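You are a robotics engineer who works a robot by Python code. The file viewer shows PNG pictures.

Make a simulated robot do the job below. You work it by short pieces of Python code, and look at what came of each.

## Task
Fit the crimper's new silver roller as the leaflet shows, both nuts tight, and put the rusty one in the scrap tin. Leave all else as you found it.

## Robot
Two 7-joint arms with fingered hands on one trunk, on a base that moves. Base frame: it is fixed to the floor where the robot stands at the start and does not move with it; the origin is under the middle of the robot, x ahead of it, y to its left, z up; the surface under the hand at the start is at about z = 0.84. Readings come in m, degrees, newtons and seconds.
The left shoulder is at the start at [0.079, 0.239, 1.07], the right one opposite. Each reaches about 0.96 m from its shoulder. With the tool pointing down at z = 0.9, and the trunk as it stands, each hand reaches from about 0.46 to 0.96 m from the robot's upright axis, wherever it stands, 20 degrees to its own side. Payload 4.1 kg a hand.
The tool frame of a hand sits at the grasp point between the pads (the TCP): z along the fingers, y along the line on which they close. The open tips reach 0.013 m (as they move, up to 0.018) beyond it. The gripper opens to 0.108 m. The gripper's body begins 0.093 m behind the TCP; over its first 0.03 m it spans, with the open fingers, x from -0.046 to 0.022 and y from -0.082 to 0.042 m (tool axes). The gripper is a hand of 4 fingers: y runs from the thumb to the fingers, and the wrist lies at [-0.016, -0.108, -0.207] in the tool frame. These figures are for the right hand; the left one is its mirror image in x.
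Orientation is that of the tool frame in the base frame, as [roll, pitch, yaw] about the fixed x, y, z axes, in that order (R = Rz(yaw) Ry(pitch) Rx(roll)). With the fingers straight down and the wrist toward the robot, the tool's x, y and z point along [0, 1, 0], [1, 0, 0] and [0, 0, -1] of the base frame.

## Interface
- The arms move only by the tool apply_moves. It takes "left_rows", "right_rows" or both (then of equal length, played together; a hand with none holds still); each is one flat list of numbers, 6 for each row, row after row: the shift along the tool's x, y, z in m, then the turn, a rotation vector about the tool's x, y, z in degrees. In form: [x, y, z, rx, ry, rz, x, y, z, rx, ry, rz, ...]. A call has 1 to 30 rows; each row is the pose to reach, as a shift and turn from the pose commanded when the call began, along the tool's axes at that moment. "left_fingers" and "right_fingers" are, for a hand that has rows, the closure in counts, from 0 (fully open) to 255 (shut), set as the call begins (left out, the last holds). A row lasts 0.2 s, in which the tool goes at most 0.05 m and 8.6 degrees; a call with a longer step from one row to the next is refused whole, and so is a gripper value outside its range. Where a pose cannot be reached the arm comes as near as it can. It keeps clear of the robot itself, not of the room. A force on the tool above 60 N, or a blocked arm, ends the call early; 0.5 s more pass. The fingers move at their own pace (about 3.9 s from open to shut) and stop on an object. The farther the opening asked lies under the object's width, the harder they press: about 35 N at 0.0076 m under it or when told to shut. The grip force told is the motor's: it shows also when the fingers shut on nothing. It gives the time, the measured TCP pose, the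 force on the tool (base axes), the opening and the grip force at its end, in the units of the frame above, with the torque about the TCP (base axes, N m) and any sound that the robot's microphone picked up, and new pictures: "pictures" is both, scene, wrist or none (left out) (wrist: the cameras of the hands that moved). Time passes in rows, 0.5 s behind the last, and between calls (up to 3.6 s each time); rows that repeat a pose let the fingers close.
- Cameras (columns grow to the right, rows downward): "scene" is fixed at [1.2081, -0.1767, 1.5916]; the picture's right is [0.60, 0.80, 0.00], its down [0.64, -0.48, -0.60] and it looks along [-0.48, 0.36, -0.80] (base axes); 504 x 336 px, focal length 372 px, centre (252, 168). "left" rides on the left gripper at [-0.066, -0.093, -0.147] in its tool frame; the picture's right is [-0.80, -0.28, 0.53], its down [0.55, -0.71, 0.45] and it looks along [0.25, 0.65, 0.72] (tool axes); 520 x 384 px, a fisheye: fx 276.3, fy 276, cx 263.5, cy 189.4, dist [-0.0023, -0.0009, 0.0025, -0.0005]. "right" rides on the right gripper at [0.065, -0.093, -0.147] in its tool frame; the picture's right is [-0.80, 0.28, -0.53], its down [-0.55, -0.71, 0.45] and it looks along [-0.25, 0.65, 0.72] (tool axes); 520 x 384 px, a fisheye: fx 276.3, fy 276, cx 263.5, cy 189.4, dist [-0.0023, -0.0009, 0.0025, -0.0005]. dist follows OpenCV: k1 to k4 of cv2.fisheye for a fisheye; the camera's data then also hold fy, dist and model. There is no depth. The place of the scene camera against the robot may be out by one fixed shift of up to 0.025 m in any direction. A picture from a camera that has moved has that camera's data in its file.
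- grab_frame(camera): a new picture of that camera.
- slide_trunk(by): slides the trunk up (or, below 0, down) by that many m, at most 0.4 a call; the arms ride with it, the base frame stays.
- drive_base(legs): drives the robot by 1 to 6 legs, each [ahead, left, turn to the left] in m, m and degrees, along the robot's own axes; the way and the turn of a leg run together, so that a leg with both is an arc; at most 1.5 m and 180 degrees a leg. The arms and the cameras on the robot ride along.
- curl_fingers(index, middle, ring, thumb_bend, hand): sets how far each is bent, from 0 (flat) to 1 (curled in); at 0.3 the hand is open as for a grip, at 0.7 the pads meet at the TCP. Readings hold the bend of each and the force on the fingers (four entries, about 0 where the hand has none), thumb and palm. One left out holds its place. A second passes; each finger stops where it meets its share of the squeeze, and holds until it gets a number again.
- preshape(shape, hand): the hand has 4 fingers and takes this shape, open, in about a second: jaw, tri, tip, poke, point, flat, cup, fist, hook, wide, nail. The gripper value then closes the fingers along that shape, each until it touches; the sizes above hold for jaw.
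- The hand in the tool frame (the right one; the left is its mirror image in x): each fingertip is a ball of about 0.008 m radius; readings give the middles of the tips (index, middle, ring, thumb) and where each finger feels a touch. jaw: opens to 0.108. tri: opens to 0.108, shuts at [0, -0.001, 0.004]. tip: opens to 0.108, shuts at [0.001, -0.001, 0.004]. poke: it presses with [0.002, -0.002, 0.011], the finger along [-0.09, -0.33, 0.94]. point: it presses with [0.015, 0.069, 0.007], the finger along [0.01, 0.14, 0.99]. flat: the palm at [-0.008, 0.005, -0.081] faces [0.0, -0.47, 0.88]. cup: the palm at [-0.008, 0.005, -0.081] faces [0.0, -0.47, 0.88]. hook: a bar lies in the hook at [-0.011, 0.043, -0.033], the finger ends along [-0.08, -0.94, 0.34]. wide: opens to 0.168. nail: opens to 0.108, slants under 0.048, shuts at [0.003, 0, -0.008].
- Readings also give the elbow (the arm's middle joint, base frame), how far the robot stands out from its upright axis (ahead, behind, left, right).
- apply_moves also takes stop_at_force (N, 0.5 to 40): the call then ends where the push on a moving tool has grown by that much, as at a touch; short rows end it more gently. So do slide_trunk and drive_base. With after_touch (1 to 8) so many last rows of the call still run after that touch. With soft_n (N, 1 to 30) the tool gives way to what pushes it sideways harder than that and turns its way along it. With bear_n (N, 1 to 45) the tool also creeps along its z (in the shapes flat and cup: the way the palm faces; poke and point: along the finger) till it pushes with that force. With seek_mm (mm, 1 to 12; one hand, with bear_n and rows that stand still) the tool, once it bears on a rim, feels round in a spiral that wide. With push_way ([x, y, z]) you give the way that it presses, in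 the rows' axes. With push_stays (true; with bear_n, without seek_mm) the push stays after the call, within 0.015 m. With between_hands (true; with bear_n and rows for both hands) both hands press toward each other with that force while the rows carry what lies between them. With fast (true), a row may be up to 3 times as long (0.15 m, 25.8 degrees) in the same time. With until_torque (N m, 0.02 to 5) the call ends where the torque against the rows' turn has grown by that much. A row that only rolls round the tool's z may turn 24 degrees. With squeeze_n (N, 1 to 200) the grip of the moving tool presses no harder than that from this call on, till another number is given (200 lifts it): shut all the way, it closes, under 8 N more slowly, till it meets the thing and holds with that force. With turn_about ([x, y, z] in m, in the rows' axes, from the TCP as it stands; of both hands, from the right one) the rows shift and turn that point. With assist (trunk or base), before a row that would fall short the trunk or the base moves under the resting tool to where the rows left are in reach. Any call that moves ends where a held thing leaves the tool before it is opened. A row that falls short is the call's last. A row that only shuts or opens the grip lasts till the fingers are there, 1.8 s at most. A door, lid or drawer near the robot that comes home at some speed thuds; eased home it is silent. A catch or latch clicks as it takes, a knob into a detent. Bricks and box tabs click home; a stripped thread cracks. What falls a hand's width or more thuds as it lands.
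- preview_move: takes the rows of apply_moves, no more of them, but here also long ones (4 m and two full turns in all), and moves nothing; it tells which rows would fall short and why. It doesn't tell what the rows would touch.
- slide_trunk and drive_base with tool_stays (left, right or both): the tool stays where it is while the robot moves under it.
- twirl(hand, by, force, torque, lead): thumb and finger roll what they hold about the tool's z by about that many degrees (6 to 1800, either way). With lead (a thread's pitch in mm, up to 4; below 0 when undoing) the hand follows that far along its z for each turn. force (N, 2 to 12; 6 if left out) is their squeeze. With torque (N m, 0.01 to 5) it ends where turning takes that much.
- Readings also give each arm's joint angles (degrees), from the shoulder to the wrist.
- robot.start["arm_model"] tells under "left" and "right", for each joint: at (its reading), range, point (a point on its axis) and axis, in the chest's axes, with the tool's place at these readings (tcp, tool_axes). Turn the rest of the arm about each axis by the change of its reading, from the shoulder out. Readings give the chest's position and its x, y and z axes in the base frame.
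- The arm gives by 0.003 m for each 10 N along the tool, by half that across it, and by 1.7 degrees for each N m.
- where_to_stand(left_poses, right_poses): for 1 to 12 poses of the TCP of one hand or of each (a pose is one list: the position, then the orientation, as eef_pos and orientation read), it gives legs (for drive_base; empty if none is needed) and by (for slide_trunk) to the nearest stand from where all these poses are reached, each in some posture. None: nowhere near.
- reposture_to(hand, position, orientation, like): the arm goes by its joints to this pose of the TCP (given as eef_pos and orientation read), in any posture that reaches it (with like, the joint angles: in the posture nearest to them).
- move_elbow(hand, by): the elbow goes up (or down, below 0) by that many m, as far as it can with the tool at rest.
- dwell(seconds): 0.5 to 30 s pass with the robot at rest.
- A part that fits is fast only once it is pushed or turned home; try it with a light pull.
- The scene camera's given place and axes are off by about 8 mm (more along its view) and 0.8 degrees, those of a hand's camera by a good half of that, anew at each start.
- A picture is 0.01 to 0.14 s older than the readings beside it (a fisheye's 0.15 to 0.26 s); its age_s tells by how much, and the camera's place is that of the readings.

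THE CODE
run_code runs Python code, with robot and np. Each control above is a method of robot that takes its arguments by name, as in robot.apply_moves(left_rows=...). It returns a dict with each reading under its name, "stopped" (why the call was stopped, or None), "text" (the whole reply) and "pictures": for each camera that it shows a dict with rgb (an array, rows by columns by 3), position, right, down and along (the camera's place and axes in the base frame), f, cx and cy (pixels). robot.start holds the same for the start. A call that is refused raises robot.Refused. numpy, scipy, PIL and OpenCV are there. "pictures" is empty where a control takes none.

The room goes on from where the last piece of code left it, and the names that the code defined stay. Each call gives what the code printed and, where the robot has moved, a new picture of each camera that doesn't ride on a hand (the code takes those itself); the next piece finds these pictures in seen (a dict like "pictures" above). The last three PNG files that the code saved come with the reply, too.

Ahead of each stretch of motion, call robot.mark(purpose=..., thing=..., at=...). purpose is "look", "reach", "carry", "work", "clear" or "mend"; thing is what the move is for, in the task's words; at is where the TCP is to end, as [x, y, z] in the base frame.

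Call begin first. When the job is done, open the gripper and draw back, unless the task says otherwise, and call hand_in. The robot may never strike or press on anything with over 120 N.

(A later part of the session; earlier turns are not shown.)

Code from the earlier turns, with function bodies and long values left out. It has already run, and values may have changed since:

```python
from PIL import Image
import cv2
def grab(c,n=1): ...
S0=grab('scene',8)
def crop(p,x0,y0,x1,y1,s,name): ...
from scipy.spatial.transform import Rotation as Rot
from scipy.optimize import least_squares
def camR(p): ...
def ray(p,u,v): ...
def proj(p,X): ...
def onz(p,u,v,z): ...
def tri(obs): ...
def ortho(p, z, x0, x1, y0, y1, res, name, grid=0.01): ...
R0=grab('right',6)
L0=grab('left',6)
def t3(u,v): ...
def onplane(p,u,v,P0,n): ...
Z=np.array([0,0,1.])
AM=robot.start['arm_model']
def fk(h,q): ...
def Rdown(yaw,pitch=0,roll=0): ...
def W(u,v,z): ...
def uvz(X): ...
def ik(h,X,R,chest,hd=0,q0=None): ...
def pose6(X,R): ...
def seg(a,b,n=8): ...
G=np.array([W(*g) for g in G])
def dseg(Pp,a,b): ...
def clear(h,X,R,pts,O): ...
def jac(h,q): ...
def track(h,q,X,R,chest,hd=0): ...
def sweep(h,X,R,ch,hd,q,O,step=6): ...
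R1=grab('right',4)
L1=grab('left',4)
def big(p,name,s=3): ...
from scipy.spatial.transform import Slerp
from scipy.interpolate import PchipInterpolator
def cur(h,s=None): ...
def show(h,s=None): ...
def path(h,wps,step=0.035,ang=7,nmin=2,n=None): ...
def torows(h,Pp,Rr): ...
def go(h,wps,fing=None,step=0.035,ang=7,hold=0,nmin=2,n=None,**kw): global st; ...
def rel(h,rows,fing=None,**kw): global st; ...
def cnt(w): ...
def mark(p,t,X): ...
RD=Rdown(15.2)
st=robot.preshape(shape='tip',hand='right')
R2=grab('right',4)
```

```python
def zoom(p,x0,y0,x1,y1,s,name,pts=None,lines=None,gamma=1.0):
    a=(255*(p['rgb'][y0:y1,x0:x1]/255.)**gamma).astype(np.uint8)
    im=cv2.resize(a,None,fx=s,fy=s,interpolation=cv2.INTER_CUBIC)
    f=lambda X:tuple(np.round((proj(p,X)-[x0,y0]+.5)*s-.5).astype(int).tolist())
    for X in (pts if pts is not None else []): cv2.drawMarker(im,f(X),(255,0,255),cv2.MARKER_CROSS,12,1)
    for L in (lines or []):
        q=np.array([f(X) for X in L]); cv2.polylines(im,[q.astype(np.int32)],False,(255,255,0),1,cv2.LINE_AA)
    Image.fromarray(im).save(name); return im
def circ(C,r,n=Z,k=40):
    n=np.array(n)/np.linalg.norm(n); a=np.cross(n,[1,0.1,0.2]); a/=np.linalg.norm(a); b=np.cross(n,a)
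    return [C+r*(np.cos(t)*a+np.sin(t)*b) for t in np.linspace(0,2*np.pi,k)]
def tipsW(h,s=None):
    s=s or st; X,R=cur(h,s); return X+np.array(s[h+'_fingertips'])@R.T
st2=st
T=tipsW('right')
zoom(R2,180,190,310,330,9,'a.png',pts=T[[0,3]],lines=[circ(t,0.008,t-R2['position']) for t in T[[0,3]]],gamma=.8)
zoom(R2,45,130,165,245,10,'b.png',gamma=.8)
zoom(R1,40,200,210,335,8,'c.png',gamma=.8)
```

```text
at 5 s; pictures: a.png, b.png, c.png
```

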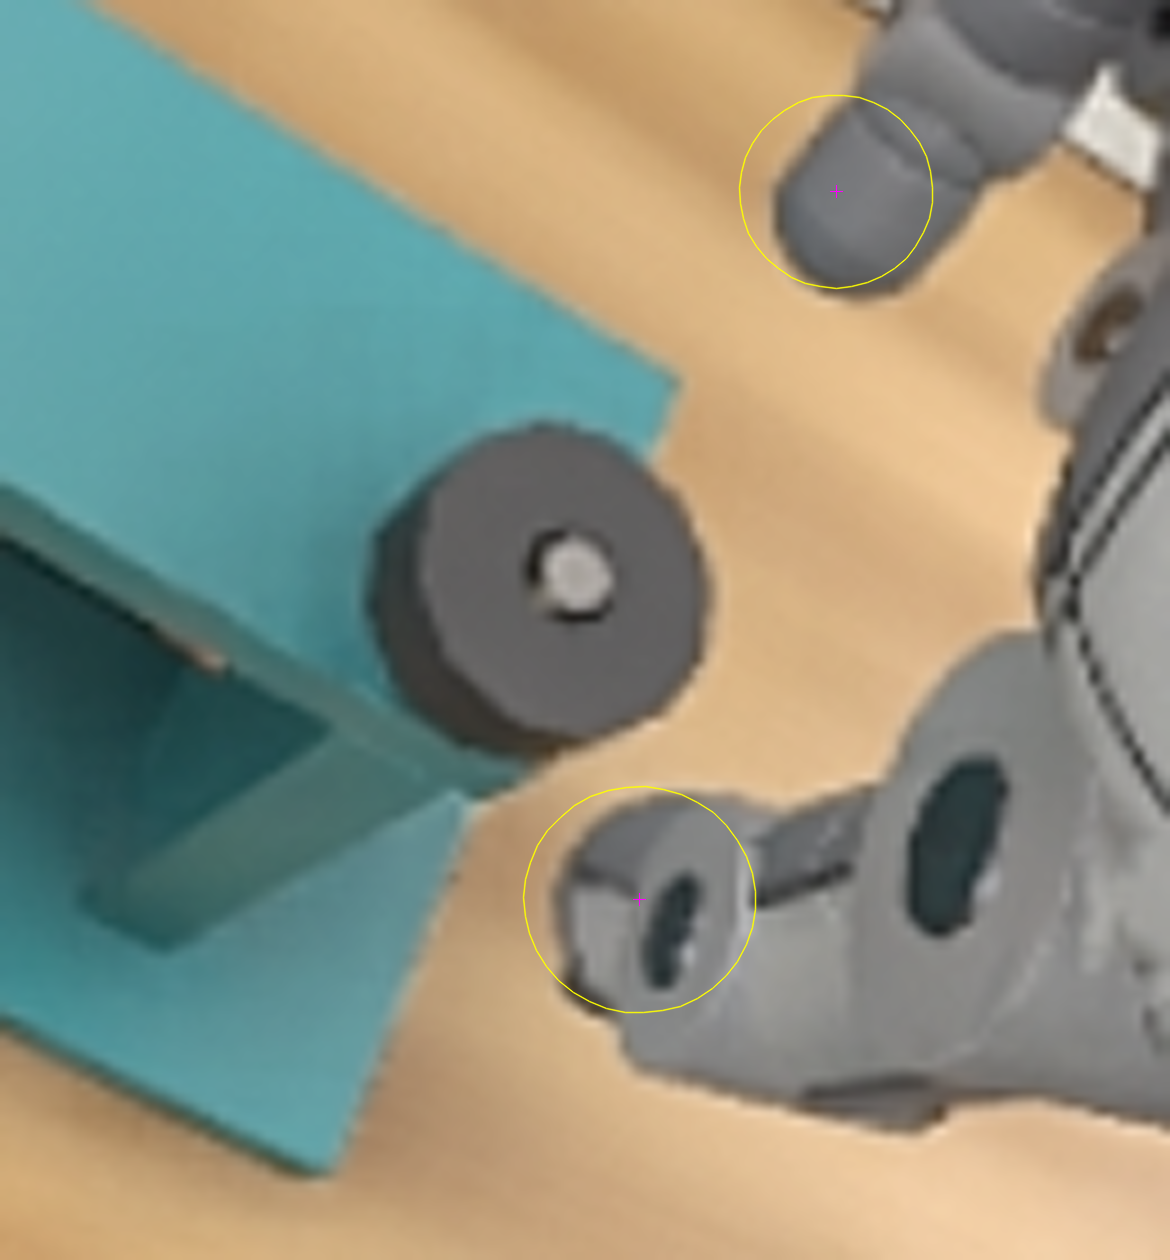

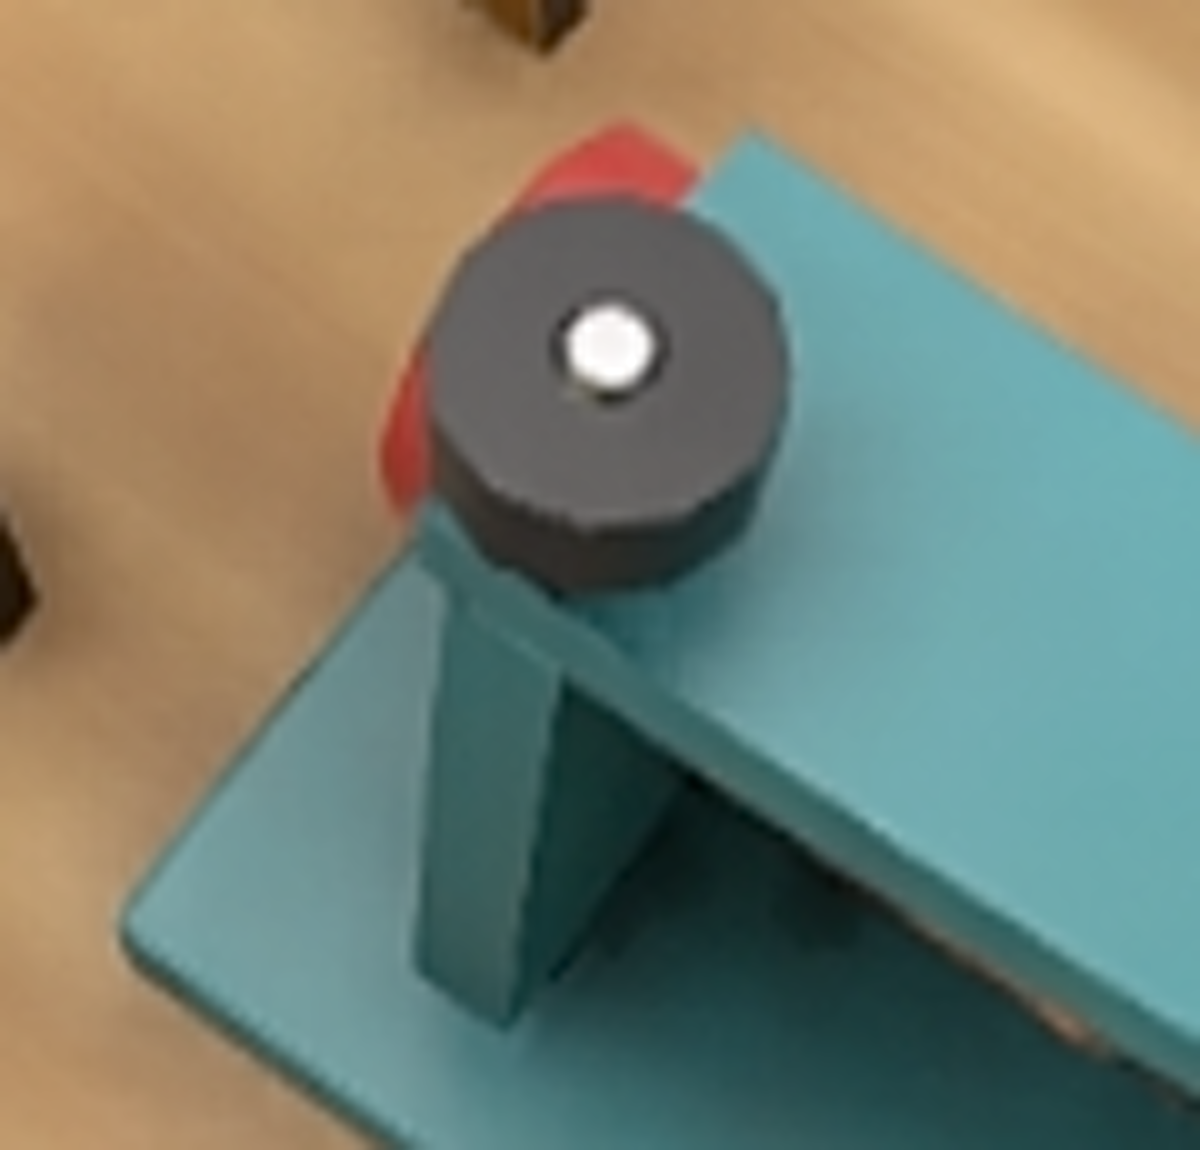

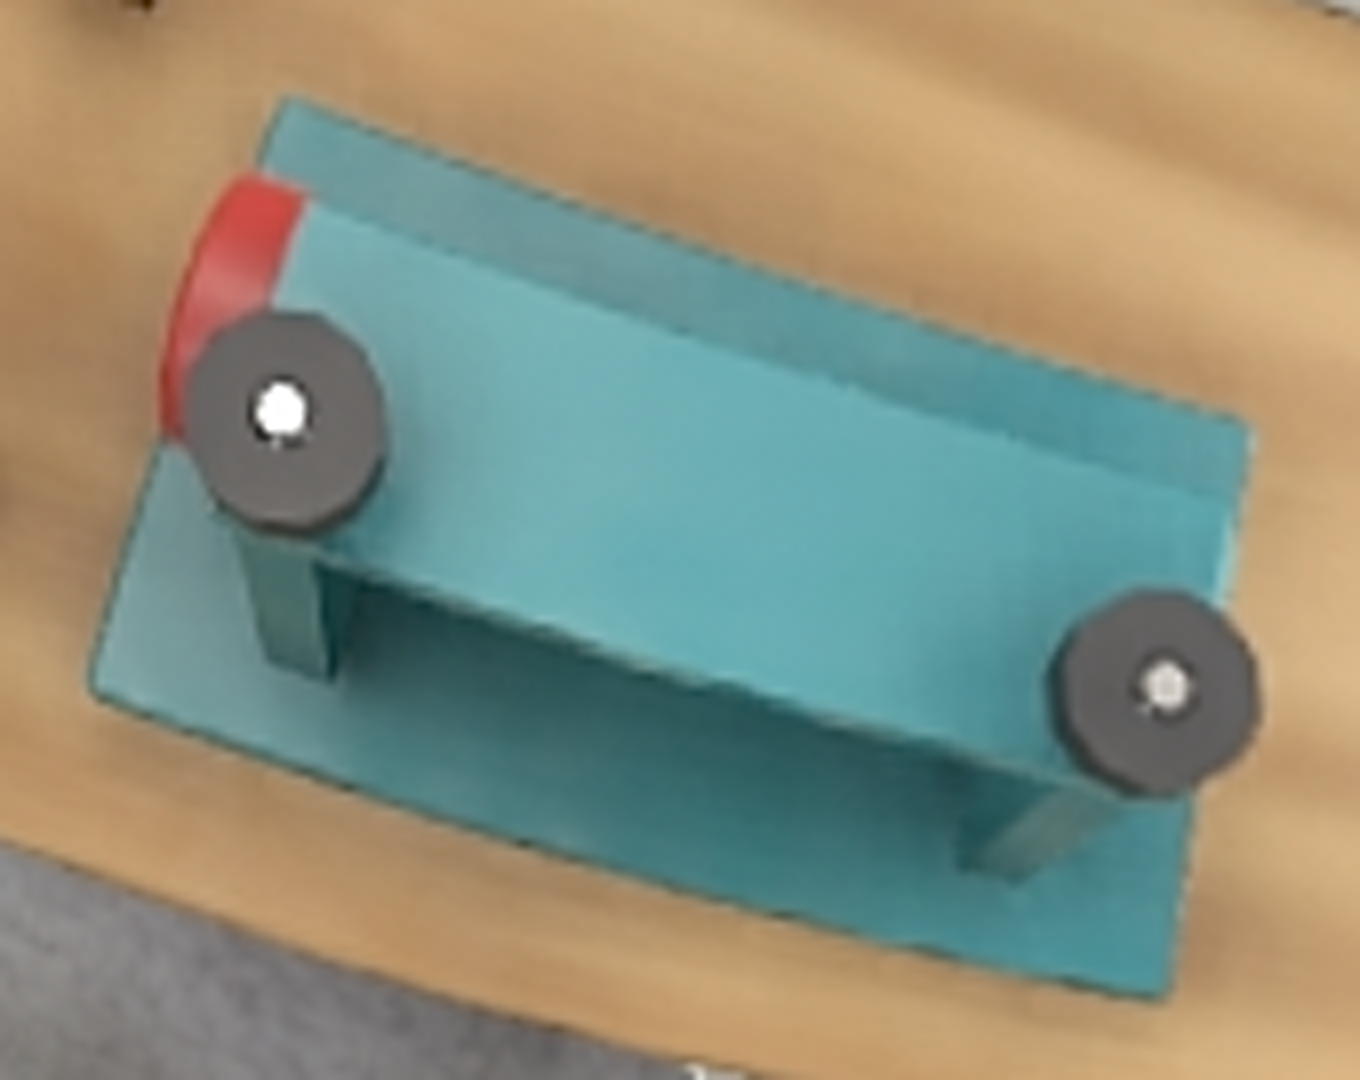

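```python
VIEWS={'R0':(R0,'right'),'R1':(R1,'right'),'R2':(R2,'right'),'L0':(L0,'left'),'L1':(L1,'left'),'S0':(S0,'scene')}
OBS=[];KN=[]
def add(view,x0,y0,s,sig=0.4,**d):
    for n,(u,v) in d.items(): OBS.append((view,n,x0+(u+.5)/s-.5,y0+(v+.5)/s-.5,sig))
def addk(view,x0,y0,s,X,u,v,sig=0.7): KN.append((view,np.array(X),x0+(u+.5)/s-.5,y0+(v+.5)/s-.5,sig))
add('R0',20,230,8,0.3,A=(275,85),B=(1303,420),C=(1218,1028),D=(97,718),brL=(258,265),brR=(1238,573),sL=(226,518),sR=(1170,797))
add('R1',40,200,8,0.3,A=(285,92),B=(1255,425),C=(1168,995),D=(88,688),brL=(305,195),brR=(1232,505),sL=(281,408),sR=(1167,686))
add('R2',45,130,10,0.3,D=(118,930),brL=(752,128),sL=(610,347)); add('R2',180,190,9,0.3,C=(333,1168),brR=(683,378),sR=(577,574))
add('S0',90,70,12,0.5,sL=(708,265),sR=(262,596),brR=(358,738),brL=(855,372))
add('R0',0,0,3,0.7,SC=(356,597),MNR=(303,544),MFR=(402,318),MFL=(113,216),TL=(530,90),g1=(113,685),g2=(44,896),rL=(130,247),rR=(330,317))
add('R1',0,0,3,0.7,SC=(409,526),MNR=(359,478),MFR=(448,282),MFL=(171,181),TL=(610,54),g1=(176,603),g2=(102,801),rL=(192,208),rR=(382,275))
add('R2',0,0,3,0.7,SC=(586,409),MNR=(541,347),MFR=(672,201),MFL=(403,38),g1=(299,406),g2=(133,588),rL=(422,59),rR=(608,168))
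add('L0',0,0,3,0.7,SC=(1484,221),MNR=(1433,246),MFR=(1163,153),MFL=(918,414),MNL=(1181,594),rL=(1001,360),rR=(1168,184))
add('L1',0,0,3,0.7,MNR=(1359,197),MFR=(1113,126),MFL=(885,363),MNL=(1117,506),rL=(959,311),rR=(1116,152))
add('S0',0,0,3,0.7,MFR=(785,546),MFL=(921,387),TL=(585,258),rL=(869,385),rR=(780,482))
T=tipsW('right',st2); addk('R2',180,190,9,T[0],864,204,0.5); addk('R2',180,190,9,T[3],670,905,1.0)
T=tipsW('right',robot.start)
for t,(u,v) in zip(T,[(830,542),(882,577),(938,602)]): addk('R0',0,0,3,t,u,v,1.0)
T=tipsW('left',robot.start)
for t,(u,v) in zip(T,[(766,506),(714,546)]): addk('L0',0,0,3,t,u,v,1.0)
def corr(p,c):
    q=dict(p); R=camR(p); u_,s_,vt=np.linalg.svd(R); R=u_@vt; q['position']=p['position']+R@c[:3]; R=R@Rot.from_rotvec(c[3:]).as_matrix()
    q['right'],q['down'],q['along']=R.T; return q
PRI=[]
def BA(extra=None,verbose=True):
    global CAL,PT,VC
    names=sorted({o[1] for o in OBS}); vs=list(VIEWS); cams=['right','left','scene']
    X0=[tri([(VIEWS[o[0]][0],o[2],o[3]) for o in OBS if o[1]==n])[0] for n in names]
    def un(x):
        cal={c:x[6*i:6*i+6] for i,c in enumerate(cams)}; vn={v:x[18+6*i:24+6*i] for i,v in enumerate(vs)}
        pt=dict(zip(names,x[18+6*len(vs):].reshape(-1,3))); return cal,vn,pt
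    def f(x):
        cal,vn,pt=un(x); c0={v:corr(VIEWS[v][0],cal[VIEWS[v][1]]) for v in vs}; c1={v:corr(c0[v],vn[v]) for v in vs}
        r=[(proj(c1[v],pt[n])-[u,w])/s for v,n,u,w,s in OBS]+[(proj(c0[v],X)-[u,w])/s for v,X,u,w,s in KN]
        for c in cams: r.append(cal[c]/(np.r_[[.003]*3,[.005]*3]*(2.5 if c=='scene' else 1)))
        for v in vs: r.append(vn[v]/np.r_[[.0005]*3,[.0012]*3])
        if extra: r.append(extra(pt))
        return np.concatenate(r)
    s=least_squares(f,np.r_[np.zeros(18+6*len(vs)),np.ravel(X0)],x_scale=0.001,loss='soft_l1',f_scale=2)
    CAL,vn,PT=un(s.x); VC={v:corr(corr(VIEWS[v][0],CAL[VIEWS[v][1]]),vn[v]) for v in vs}
    sd=np.sqrt(np.diag(np.linalg.inv(s.jac.T@s.jac))); _,_,sp=un(sd)
    print('rms',np.sqrt((s.fun**2).mean()))
    for c in cams: print(c,CAL[c][:3]*1000,np.degrees(CAL[c][3:]))
    if verbose:
        for n in names: print(n,uvz(PT[n]),(sp[n]*1000).round(1))
    for i,o in enumerate(OBS+KN):
        if np.abs(s.fun[2*i:2*i+2]).max()>2.2: print('  big',o[0],o[1],s.fun[2*i:2*i+2]*o[4])
lev=lambda pt:np.array([pt['A'][2]-pt['B'][2],pt['C'][2]-pt['D'][2],pt['A'][2]-pt['D'][2],pt['sL'][2]-pt['sR'][2],pt['brL'][2]-pt['brR'][2],pt['MFR'][2]-pt['MFL'][2],pt['MFR'][2]-pt['MNR'][2],pt['MNL'][2]-pt['MNR'][2]])/0.0003
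BA(lev)
```

```text
rms 0.7016240482590765
right [-0.6369 -1.3574 -1.4664] [ 0.0338 -0.3371  0.161 ]
left [-0.8764  5.5871  1.727 ] [-0.277  -0.094  -0.2824]
scene [ 2.3945 -3.7474  7.5389] [0.2564 0.0253 0.2907]
A [ 0.5349 -0.0319  0.8521] [1.6 1.  2.9]
B [ 0.5358 -0.2192  0.8521] [1.7 1.2 2.9]
C [ 0.4283 -0.2201  0.8522] [1.4 1.3 2.9]
D [ 0.4265 -0.0331  0.8521] [1.3 1.  2.9]
MFL [0.8056 0.1628 0.8439] [2.5 1.4 2.4]
MFR [ 0.8144 -0.0545  0.8439] [2.6 1.2 2.4]
MNL [0.6372 0.1571 0.8439] [1.9 1.1 2.4]
MNR [ 0.6462 -0.0616  0.8439] [1.9 1.1 2.4]
SC [ 0.6316 -0.0972  0.841 ] [2.  1.1 2.7]
TL [ 0.6763 -0.0959  1.1017] [2.3 1.1 1.6]
brL [ 0.4933 -0.0572  0.9325] [1.3 0.8 2.1]
brR [ 0.4939 -0.1944  0.9326] [1.3 0.9 2.1]
g1 [0.544  0.0007 0.8415] [1.9 1.9 4.3]
g2 [ 0.4426 -0.      0.842 ] [1.4 1.8 4.6]
rL [0.7733 0.1223 0.8605] [2.4 1.2 2.5]
rR [ 0.7782 -0.0172  0.8608] [2.4 1.2 2.4]
sL [ 0.4608 -0.0661  0.9483] [1.2 0.8 2.1]
sR [ 0.4615 -0.186   0.9483] [1.2 0.9 2.1]
at 5 s; pictures: none, as the robot has not moved
```

```python
mark('reach','right nut',W(.462,-.1856,.945))
go('right',[(W(.462,-.1856,.957),RD),(W(.462,-.1856,.9450),RD)],fing=cnt(0.038),step=0.006,stop_at_force=3)
st3=st
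R3=grab('right',4)
def cc(p,h): return corr(p,CAL[h])
c=cc(R3,'right'); T=tipsW('right'); s=PT['sR']
zoom(c,200,170,320,310,9,'a.png',pts=list(T[[0,3]])+[s,PT['brR'],PT['C']],lines=[circ(t,0.008,t-c['position']) for t in T[[0,3]]]+[circ(s-Z*.002,.014),circ(s-Z*.016,.014)],gamma=.8)
zoom(c,45,100,175,230,9,'b.png',pts=[PT['sL'],PT['brL'],PT['D']],gamma=.8)
print(st['text'])
```

```text
t 6.6 right uvz [ 0.4621 -0.1847  0.9465] ori [179.8, -0.1, 105.4] F [0.3 0.4 0.9] T [0.0, 0.01, 0.0] w 0.0353 gf 0.0 ff [0.0, 0.0, 0.0, 0.0, 0.1, 0.0] stopped None
   tips [[0.0001, 0.0259, 0.0046], [-0.0091, -0.0045, -0.0506], [-0.0268, -0.0087, -0.0595], [-0.0019, -0.0272, 0.0029]] q [83.2, 52.9, -57.8, 116.7, -113.4, 84.8, -114.7] elbow [ 0.24 -0.51  1.13] chest [-0.0447, 0.0013, 1.0667]
   * right joints allow a turn about the tool's z of : [330.0, -40.0]
t: 6.6
left_eef_pos: [0.4787, 0.4204, 0.9949]
left_orientation: [-179.8, 0.1, 90.0]
left_wrist_force: [-0.4, -0.3, 0.3]
left_ft_torque: [-0.01, 0.0, 0.0]
left_grip_width: 0.1074
left_grasp_force: 0.1
left_shape: jaw
left_bend: [0.3, 0.3, 0.3, 0.3]
left_finger forces: [0.0, 0.0, 0.0, 0.0, 0.1, 0.1]
left_fingertips: [[-0.0092, 0.0607, 0.0044], [0.0094, 0.0622, 0.0036], [0.028, 0.0618, 0.0001], [0.0062, -0.061, 0.0017]]
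left_joint angles: [24.5, 74.5, 6.4, 131.7, 71.4, -96.3, 44.7]
left_elbow: [0.1425, 0.5979, 0.9994]
right_eef_pos: [0.4944, -0.0571, 0.9465]
right_orientation: [179.8, -0.1, 105.4]
right_wrist_force: [0.2, 0.5, 0.9]
right_ft_torque: [0.0, 0.01, 0.0]
right_grip_width: 0.0353
right_grasp_force: 0.0
right_shape: tip
right_bend: [0.55, 0.93, 0.95, 0.57]
right_finger forces: [0.0, 0.0, 0.0, 0.0, 0.1, 0.0]
right_fingertips: [[0.0001, 0.0259, 0.0046], [-0.0091, -0.0045, -0.0506], [-0.0268, -0.0087, -0.0595], [-0.0019, -0.0272, 0.0029]]
right_joint angles: [83.2, 52.9, -57.8, 116.7, -113.4, 84.8, -114.7]
right_elbow: [0.3685, -0.4309, 1.1261]
right joints allow a turn about the tool's z of: [330.0, -40.0]
trunk travel left (down, up): [-0.575, 0.365]
robot x, y, heading: [-0.0501, 0.0004, 0.1]
stands out: [0.61, 0.289, 0.683, 0.503]
chest position: [-0.0447, 0.0013, 1.0667]
chest axes: [[1.0, 0.0, -0.0037], [0.0, 1.0, -0.0011], [0.0037, 0.0011, 1.0]]
at 7 s; pictures: scene, a.png, b.png
```

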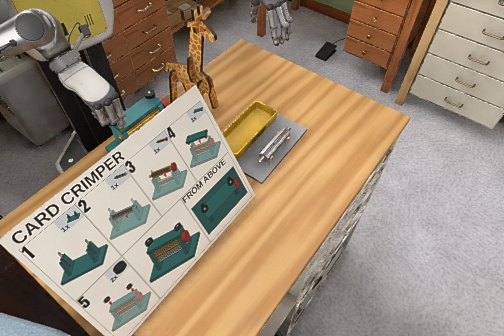

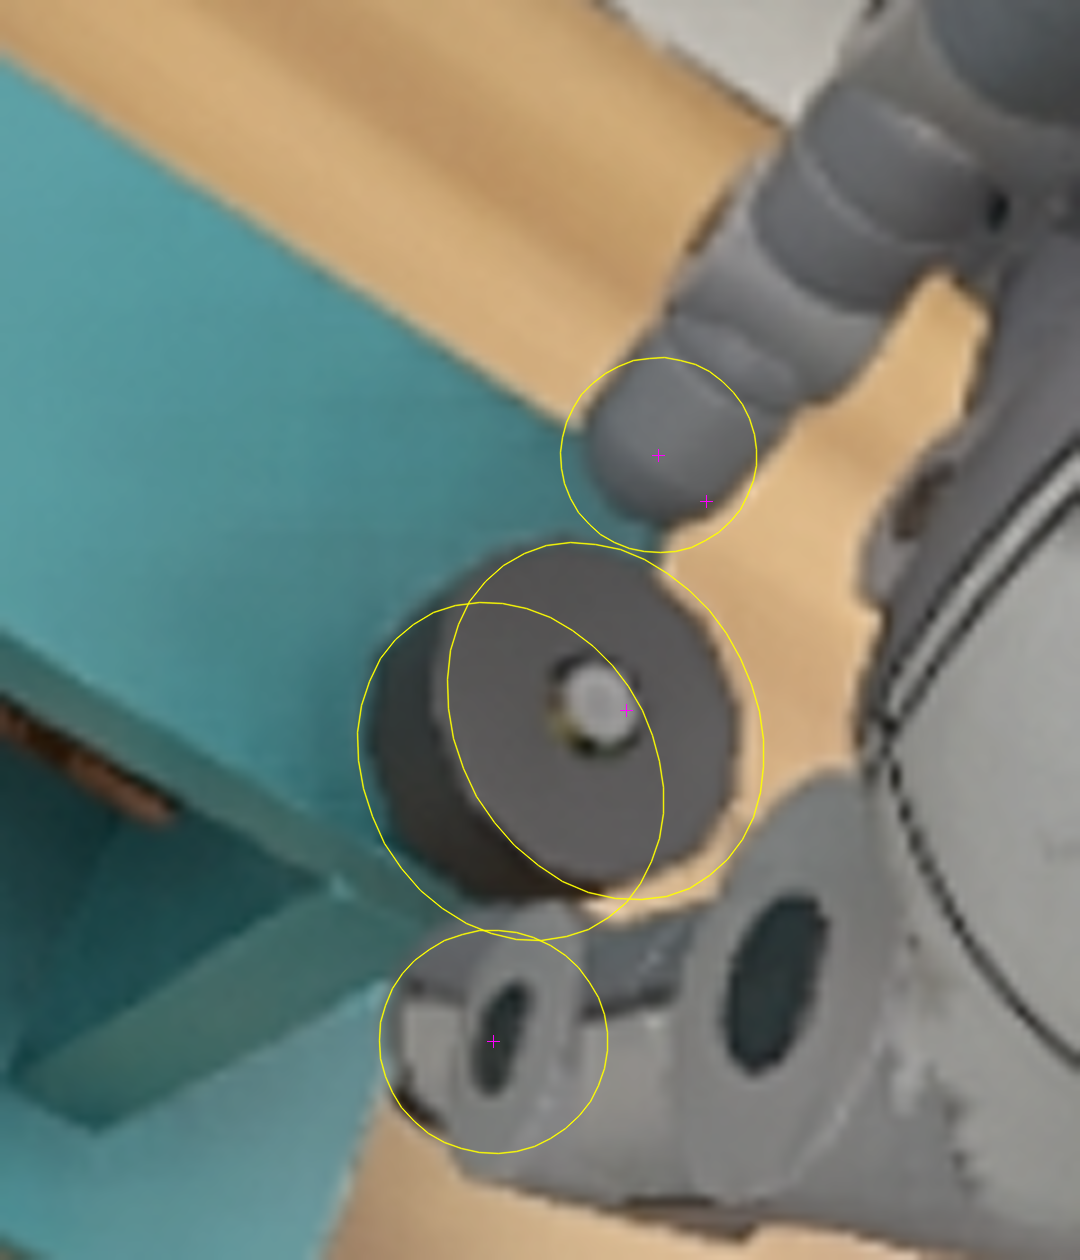

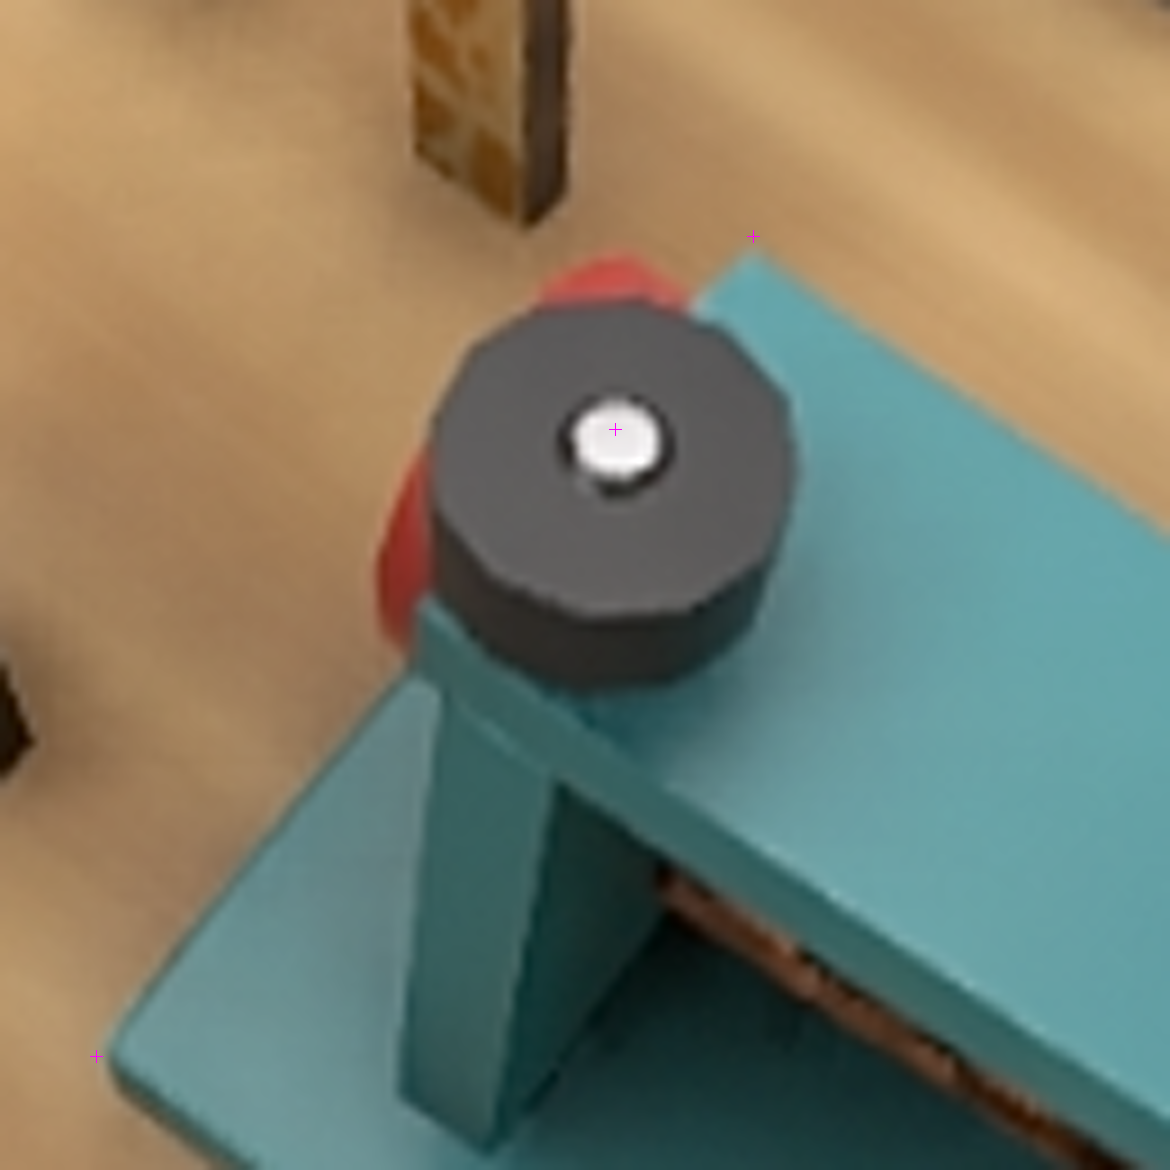

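```python
VIEWS['R3']=(R3,'right')
add('R3',200,170,9,0.3,sR=(599,699),pR=(95,1135)); add('R3',45,100,9,0.3,sL=(616,441),brL=(755,247),D=(104,1052),pL=(492,1155)); add('R3',45,100,9,0.7,g1=(527,228))
add('R2',45,130,10,0.3,pL=(510,1030)); add('R2',180,190,9,0.3,pR=(165,953))
add('R1',40,200,8,0.4,pL=(333,683),pR=(1018,886))
T=tipsW('right',st3); addk('R3',200,170,9,T[0],672,438,0.7); addk('R3',200,170,9,T[3],495,1030,1.0)
BA(lev)
c=VC['R3']; s=PT['sR']; s2=PT['sL']
zoom(c,200,170,320,310,9,'a.png',pts=list(T[[0,3]])+[s,PT['brR'],PT['C']],lines=[circ(s-Z*.001,.0138),circ(s-Z*.013,.0138)],gamma=.8)
zoom(c,45,100,175,230,9,'b.png',pts=[PT['sL'],PT['brL'],PT['D']],lines=[circ(s2-Z*.001,.0138),circ(s2-Z*.013,.0138)],gamma=.8)
```

```text
rms 0.7703156787629762
right [-1.3091 -0.8446 -2.2279] [ 0.1135 -0.2042  0.2308]
left [-0.6169  5.5817  2.5441] [-0.289  -0.2137 -0.2732]
scene [ 3.1966 -3.9072  6.2938] [0.1488 0.0754 0.2064]
A [ 0.5362 -0.0312  0.8494] [1.4 1.  2.3]
B [ 0.5369 -0.2198  0.8493] [1.6 0.9 2.3]
C [ 0.4287 -0.2204  0.8494] [1.3 0.9 2.3]
D [ 0.4271 -0.0323  0.8494] [1.2 1.  2.2]
MFL [0.8075 0.1633 0.8427] [2.4 1.4 2. ]
MFR [ 0.8164 -0.0544  0.8427] [2.4 1.2 2. ]
MNL [0.6385 0.1574 0.8427] [1.8 1.1 2. ]
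MNR [ 0.6474 -0.0614  0.8427] [1.7 1.  2. ]
SC [ 0.6329 -0.0971  0.8394] [1.9 1.  2.4]
TL [ 0.6776 -0.0956  1.1009] [2.2 1.1 1.5]
brL [ 0.4941 -0.0567  0.9301] [1.1 0.7 1.6]
brR [ 0.4946 -0.1947  0.9302] [1.2 0.7 1.6]
g1 [0.5453 0.0015 0.8388] [1.8 1.7 3.3]
g2 [0.4433 0.0009 0.8392] [1.3 1.8 4.3]
pL [ 0.4423 -0.0721  0.8515] [1.3 1.1 3.5]
pR [ 0.4423 -0.1912  0.8511] [1.7 1.  3.9]
rL [0.7749 0.1227 0.8595] [2.3 1.2 2.1]
rR [ 0.78   -0.017   0.8596] [2.2 1.2 2.1]
sL [ 0.4614 -0.0654  0.9457] [1.1 0.7 1.6]
sR [ 0.462  -0.1861  0.9457] [1.1 0.7 1.6]
  big R0 [ 0.6188 -0.0602  1.078 ] [ 0.3956 -2.3144]
at 7 s; pictures: a.png, b.png
```

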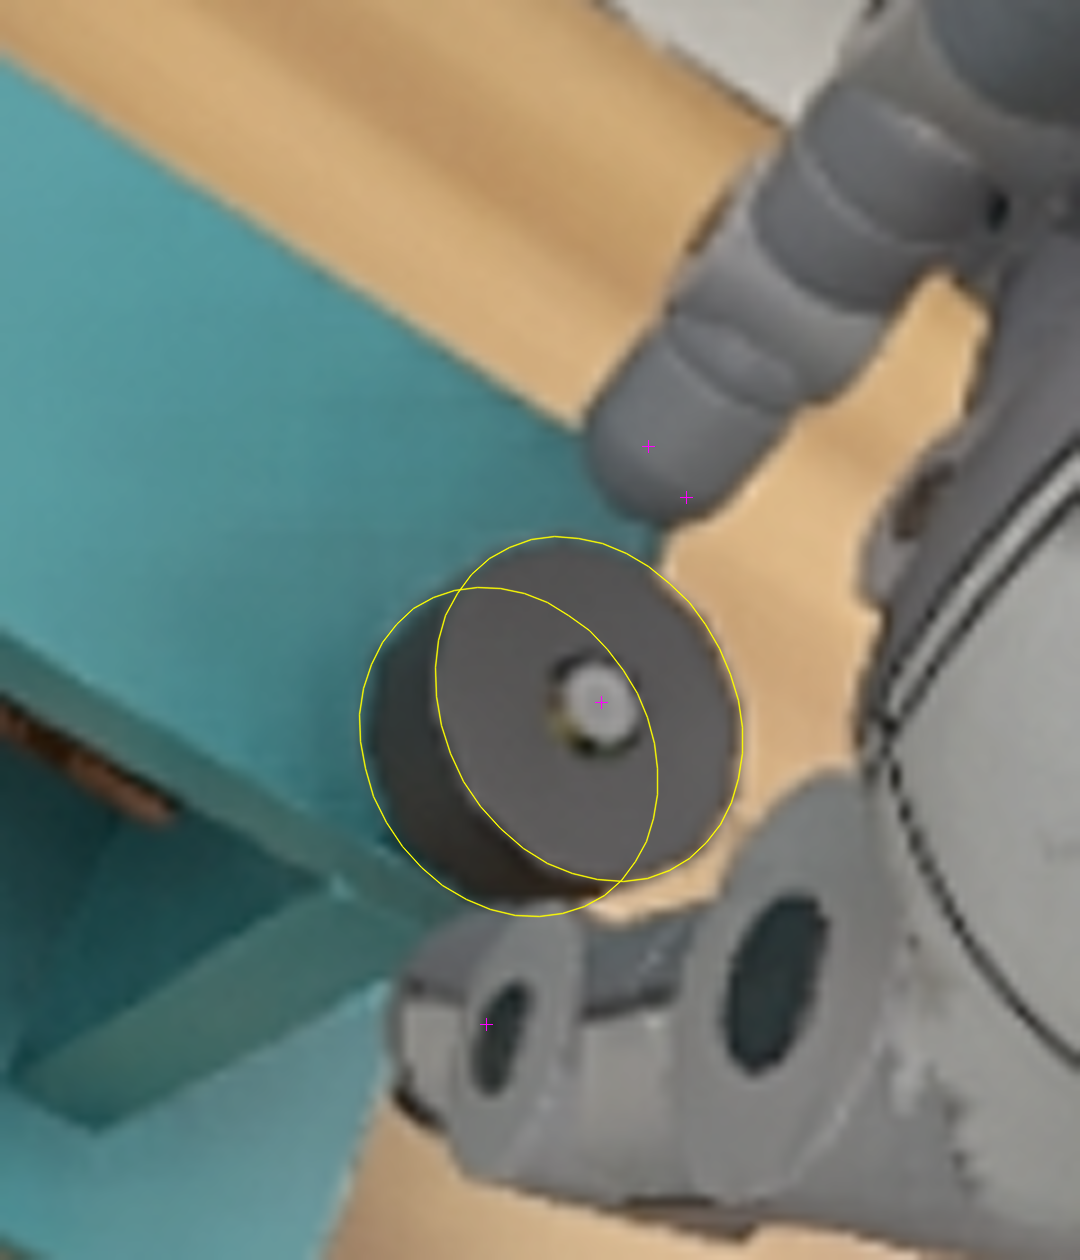

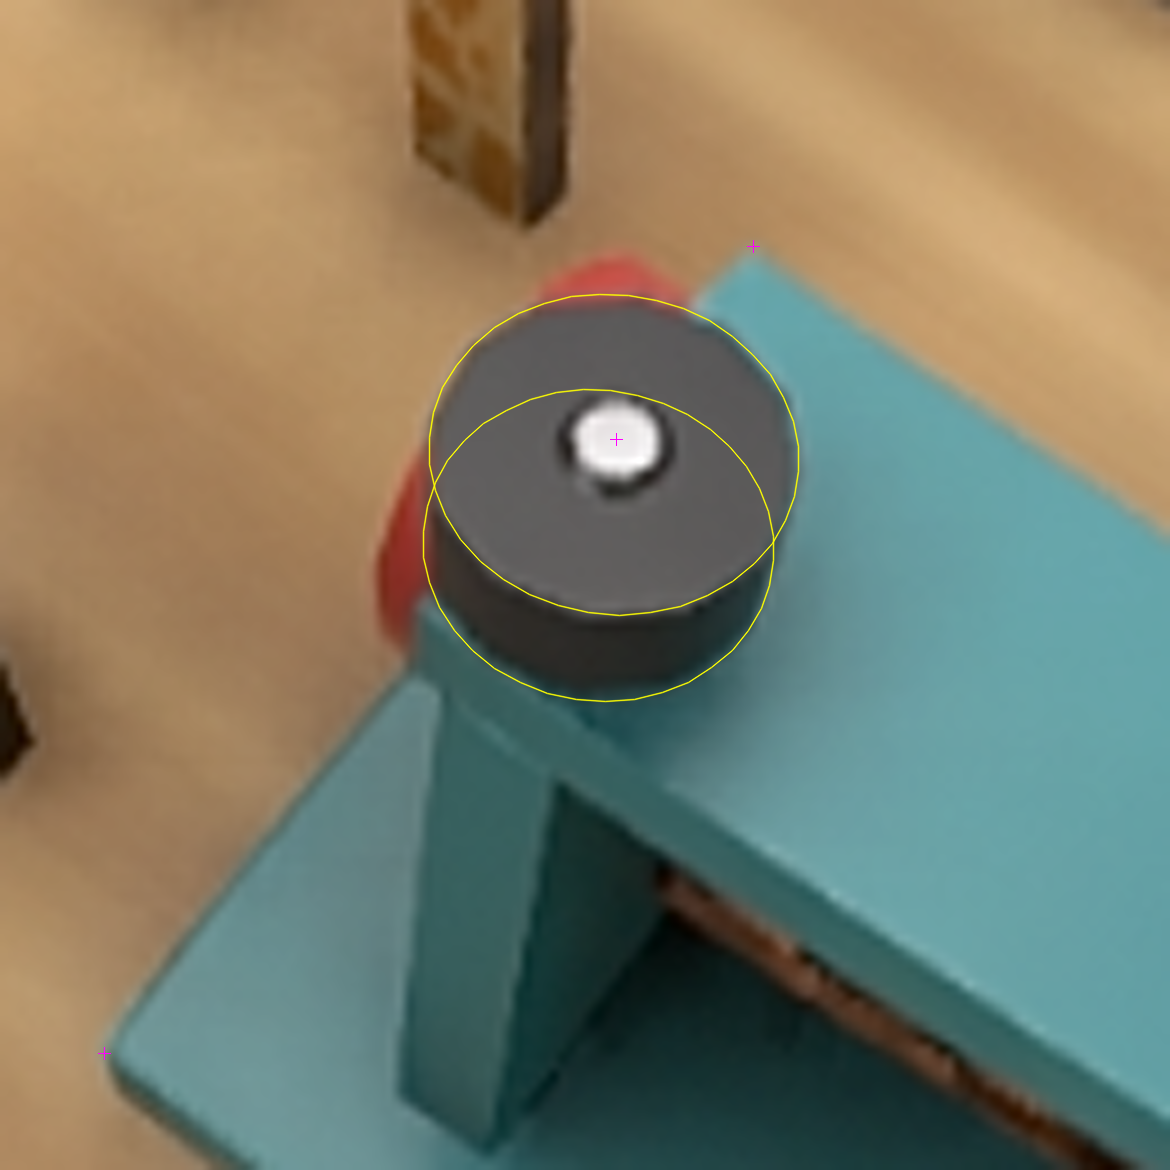

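```python
rel('right',[[-0.0007,0.0003,0.003]],stop_at_force=3)
mark('work','right nut',W(.462,-.1856,.955))
st=robot.twirl(hand='right',by=-360,force=8,lead=-1.5); show('right')
print([l for l in st['text'].split('\n') if not l.startswith('left')])
def nutview(name,s,dz=0,h='right',extra=[]):
    p=grab(h,3); c=cc(p,h); T=tipsW(h)
    zoom(c,200,170,320,310,8,name,pts=list(T[[0,3]])+[s]+extra,lines=[circ(s+Z*(dz-.0014),.0136)],gamma=.8); return p
R4=nutview('a.png',PT['sR'])
```

```text
t 7.5 right uvz [ 0.4625 -0.1847  0.946 ] ori [179.8, -0.1, 105.4] F [-0.6 -1.2 -0.3] T [-0.02, 0.03, 0.0] w 0.0355 gf 0.0 ff [0.1, 0.0, 0.0, 0.0, 0.0, 0.0] stopped stopped in row 1 (right hand): the force on the tool changed by as much as was asked; the commanded pose now lies on the row's line, as far along as the tool got
   tips [[-0.0009, 0.0269, 0.0049], [-0.0091, -0.0045, -0.0506], [-0.0268, -0.0087, -0.0595], [-0.0019, -0.0272, 0.0029]] q [83.1, 52.9, -57.9, 116.6, -113.5, 84.8, -114.8] elbow [ 0.24 -0.51  1.13] chest [-0.0448, 0.0014, 1.0667]
   * right joints allow a turn about the tool's z of : [330.0, -40.0]
   * stopped in row 1 (right hand) : the force on the tool changed by as much as was asked; the commanded pose now lies on the row's line, as far along as the tool got
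t 57.2 right uvz [ 0.4612 -0.1843  0.9483] ori [179.7, 0.7, 105.7] F [ 0.1 -0.3 -0.5] T [-0.01, 0.04, 0.01] w 0.0814 gf 0.1 ff [0.0, 0.0, 0.1, 0.1, 0.0, 0.0] stopped None
   tips [[0.0001, 0.047, 0.0039], [-0.0092, -0.0039, -0.0515], [-0.0268, -0.0087, -0.0595], [-0.0047, -0.047, 0.0037]] q [102.7, 57.2, -82.9, 116.7, -106.9, 68.0, -107.7] elbow [ 0.22 -0.5   1.23] chest [-0.0449, 0.0015, 1.0668]
   * left_mean force : [-0.1, -0.07, 0.06]
   * right_mean force : [0.0, 0.17, -0.12]
   * fingers rolled : -360.0
   * strokes : 5
['t: 57.2', 'right_eef_pos: [0.4934, -0.0569, 0.9483]', 'right_orientation: [179.7, 0.7, 105.7]', 'right_wrist_force: [0.2, -0.3, -0.5]', 'right_mean force: [0.0, 0.17, -0.12]', 'right_ft_torque: [-0.01, 0.04, 0.01]', 'right_grip_width: 0.0814', 'right_grasp_force: 0.1', 'right_shape: tip', 'right_bend: [0.4, 0.93, 0.95, 0.39]', 'right_finger forces: [0.0, 0.0, 0.1, 0.1, 0.0, 0.0]', 'right_fingertips: [[0.0001, 0.047, 0.0039], [-0.0092, -0.0039, -0.0515], [-0.0268, -0.0087, -0.0595], [-0.0047, -0.047, 0.0037]]', 'right_joint angles: [102.7, 57.2, -82.9, 116.7, -106.9, 68.0, -107.7]', 'right_elbow: [0.3454, -0.4229, 1.2295]', 'trunk travel left (down, up): [-0.575, 0.365]', 'robot x, y, heading: [-0.0501, 0.0004, 0.1]', 'stands out: [0.61, 0.289, 0.683, 0.493]', 'chest position: [-0.0449, 0.0015, 1.0668]', 'chest axes: [[1.0, 0.0, -0.0035], [0.0, 1.0, -0.0012], [0.0035, 0.0012, 1.0]]', 'fingers rolled: -360.0', 'strokes: 5']
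at 57 s; pictures: scene, a.png
```

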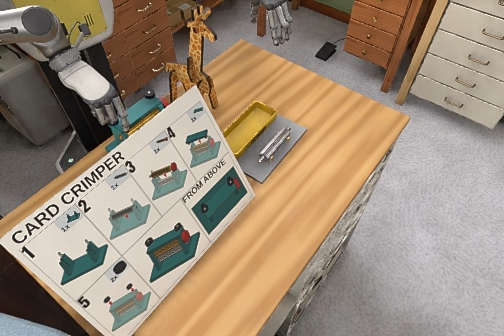

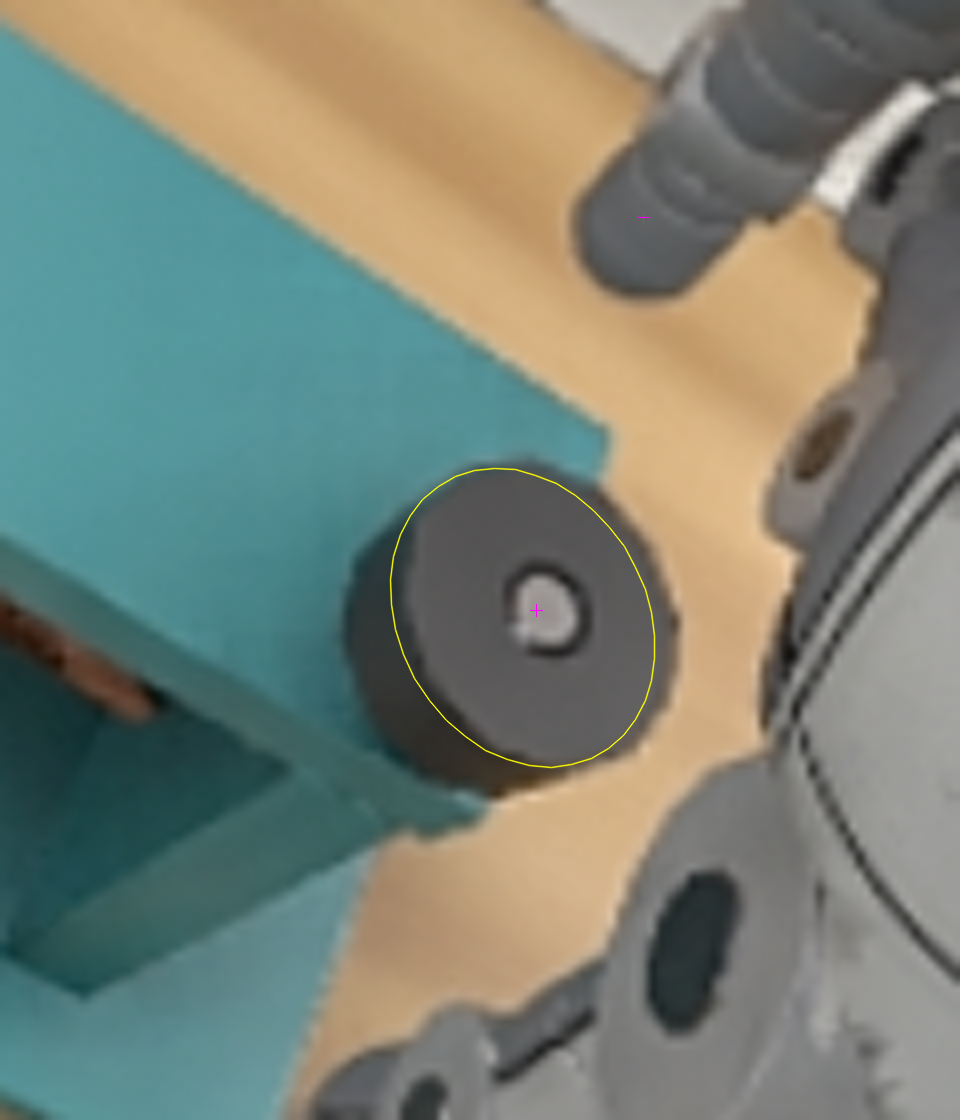

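```python
import time
go('right',[(W(.4622,-.1855,.9458),RD)],fing=cnt(0.045),nmin=2)
t0=time.time()
st=robot.twirl(hand='right',by=-1080,force=6,lead=-2); show('right'); print(time.time()-t0)
R5=nutview('a.png',PT['sR'],dz=0.008)
```

```text
t 58.1 right uvz [ 0.4615 -0.1848  0.9462] ori [179.6, 0.0, 105.2] F [-1.2 -0.2 -0.2] T [-0.01, 0.01, 0.01] w 0.0526 gf 0.1 ff [0.0, 0.0, 0.0, 0.0, 0.0, 0.0] stopped None
   tips [[0.0006, 0.032, 0.0043], [-0.0092, -0.0039, -0.0515], [-0.0268, -0.0087, -0.0595], [-0.0033, -0.0323, 0.0028]] q [102.3, 57.4, -82.8, 116.9, -107.3, 67.7, -106.9] elbow [ 0.22 -0.5   1.23] chest [-0.0449, 0.0015, 1.0668]
   * right joints allow a turn about the tool's z of : [330.0, -40.0]
t 129.3 right uvz [ 0.4615 -0.1844  0.9492] ori [179.8, 0.0, 14.6] F [-0.4 -0.3 -0.2] T [0.01, -0.01, 0.0] w 0.0832 gf 0.0 ff [0.1, 0.0, 0.0, 0.1, 0.1, 0.0] stopped None
   tips [[-0.0004, 0.0491, 0.0048], [-0.0092, -0.0039, -0.0515], [-0.0268, -0.0087, -0.0595], [-0.0059, -0.0493, 0.0031]] q [110.1, 34.8, -92.0, 92.2, -84.8, 108.9, -31.0] elbow [ 0.31 -0.37  1.24] chest [-0.0448, 0.0024, 1.0669]
   * left_mean force : [0.06, -0.01, 0.01]
   * right_mean force : [-0.01, 0.31, -0.27]
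   * fingers rolled : -450.0
   * strokes : 7
70.9823408126831
at 129 s; pictures: scene, a.png
```

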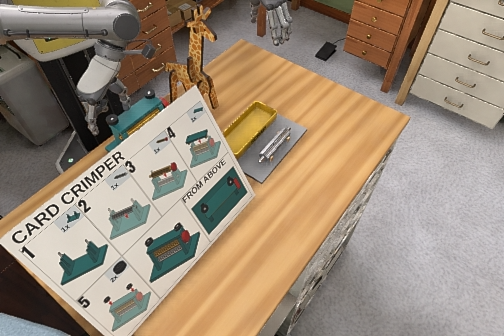

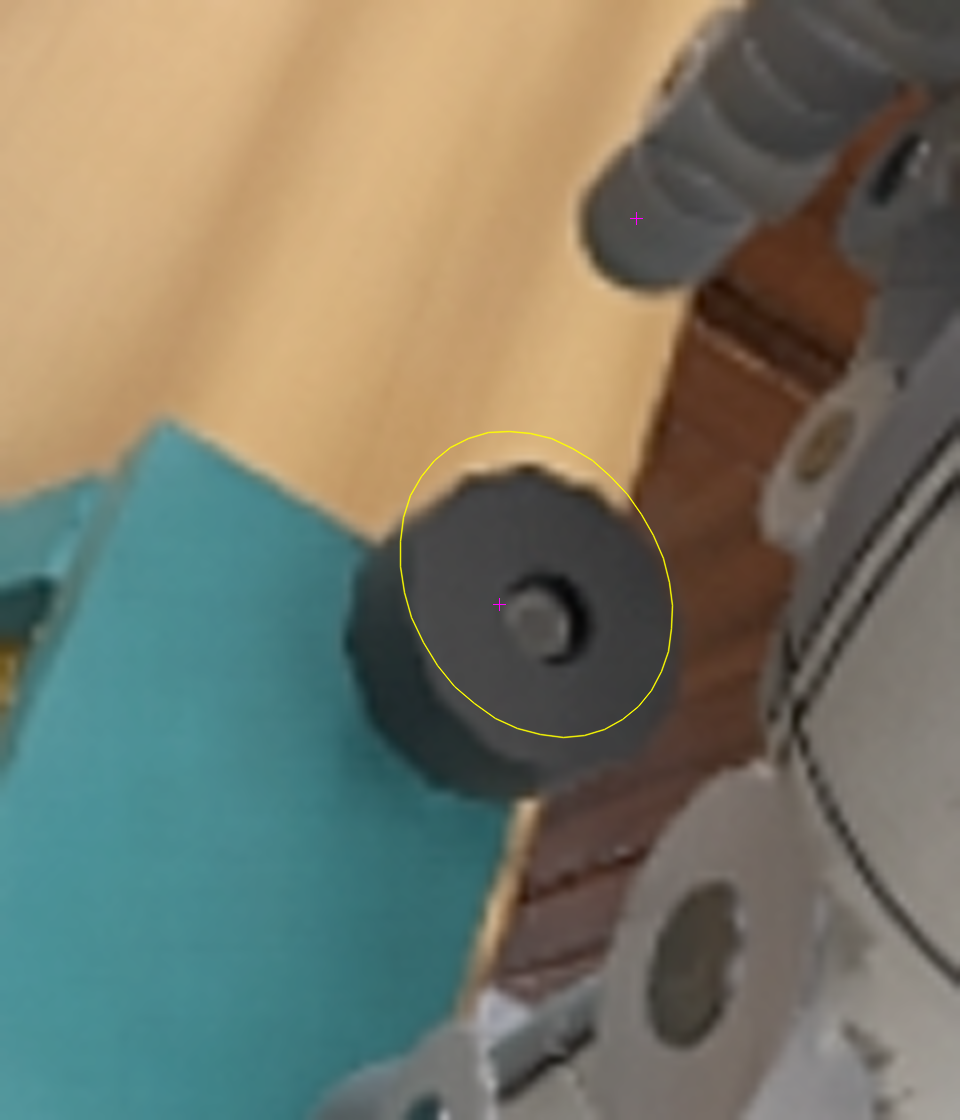

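```python
print([l for l in st['text'].split('\n') if not l.startswith('left')])
st5=st
big(R5,'a.png')
zoom(R5,150,190,320,384,7,'b.png',gamma=.8)
S1=grab('scene',4)
Image.fromarray(np.hstack([cv2.resize(s['rgb'][0:160,80:260],None,fx=5,fy=5,interpolation=cv2.INTER_CUBIC) for s in (S0,S1)])).save('c.png')
```

```text
['t: 129.3', 'right_eef_pos: [0.4937, -0.057, 0.9492]', 'right_orientation: [179.8, 0.0, 14.6]', 'right_wrist_force: [-0.3, -0.4, -0.2]', 'right_mean force: [-0.01, 0.31, -0.27]', 'right_ft_torque: [0.01, -0.01, 0.0]', 'right_grip_width: 0.0832', 'right_grasp_force: 0.0', 'right_shape: tip', 'right_bend: [0.39, 0.93, 0.95, 0.4]', 'right_finger forces: [0.1, 0.0, 0.0, 0.1, 0.1, 0.0]', 'right_fingertips: [[-0.0004, 0.0491, 0.0048], [-0.0092, -0.0039, -0.0515], [-0.0268, -0.0087, -0.0595], [-0.0059, -0.0493, 0.0031]]', 'right_joint angles: [110.1, 34.8, -92.0, 92.2, -84.8, 108.9, -31.0]', 'right_elbow: [0.3937, -0.275, 1.2447]', 'trunk travel left (down, up): [-0.575, 0.365]', 'robot x, y, heading: [-0.0501, 0.0004, 0.1]', 'stands out: [0.614, 0.289, 0.683, 0.343]', 'chest position: [-0.0448, 0.0024, 1.0669]', 'chest axes: [[1.0, 0.0, -0.0038], [0.0, 1.0, -0.0018], [0.0038, 0.0018, 1.0]]', 'fingers rolled: -450.0', 'strokes: 7']
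at 129 s; pictures: a.png, b.png, c.png
```

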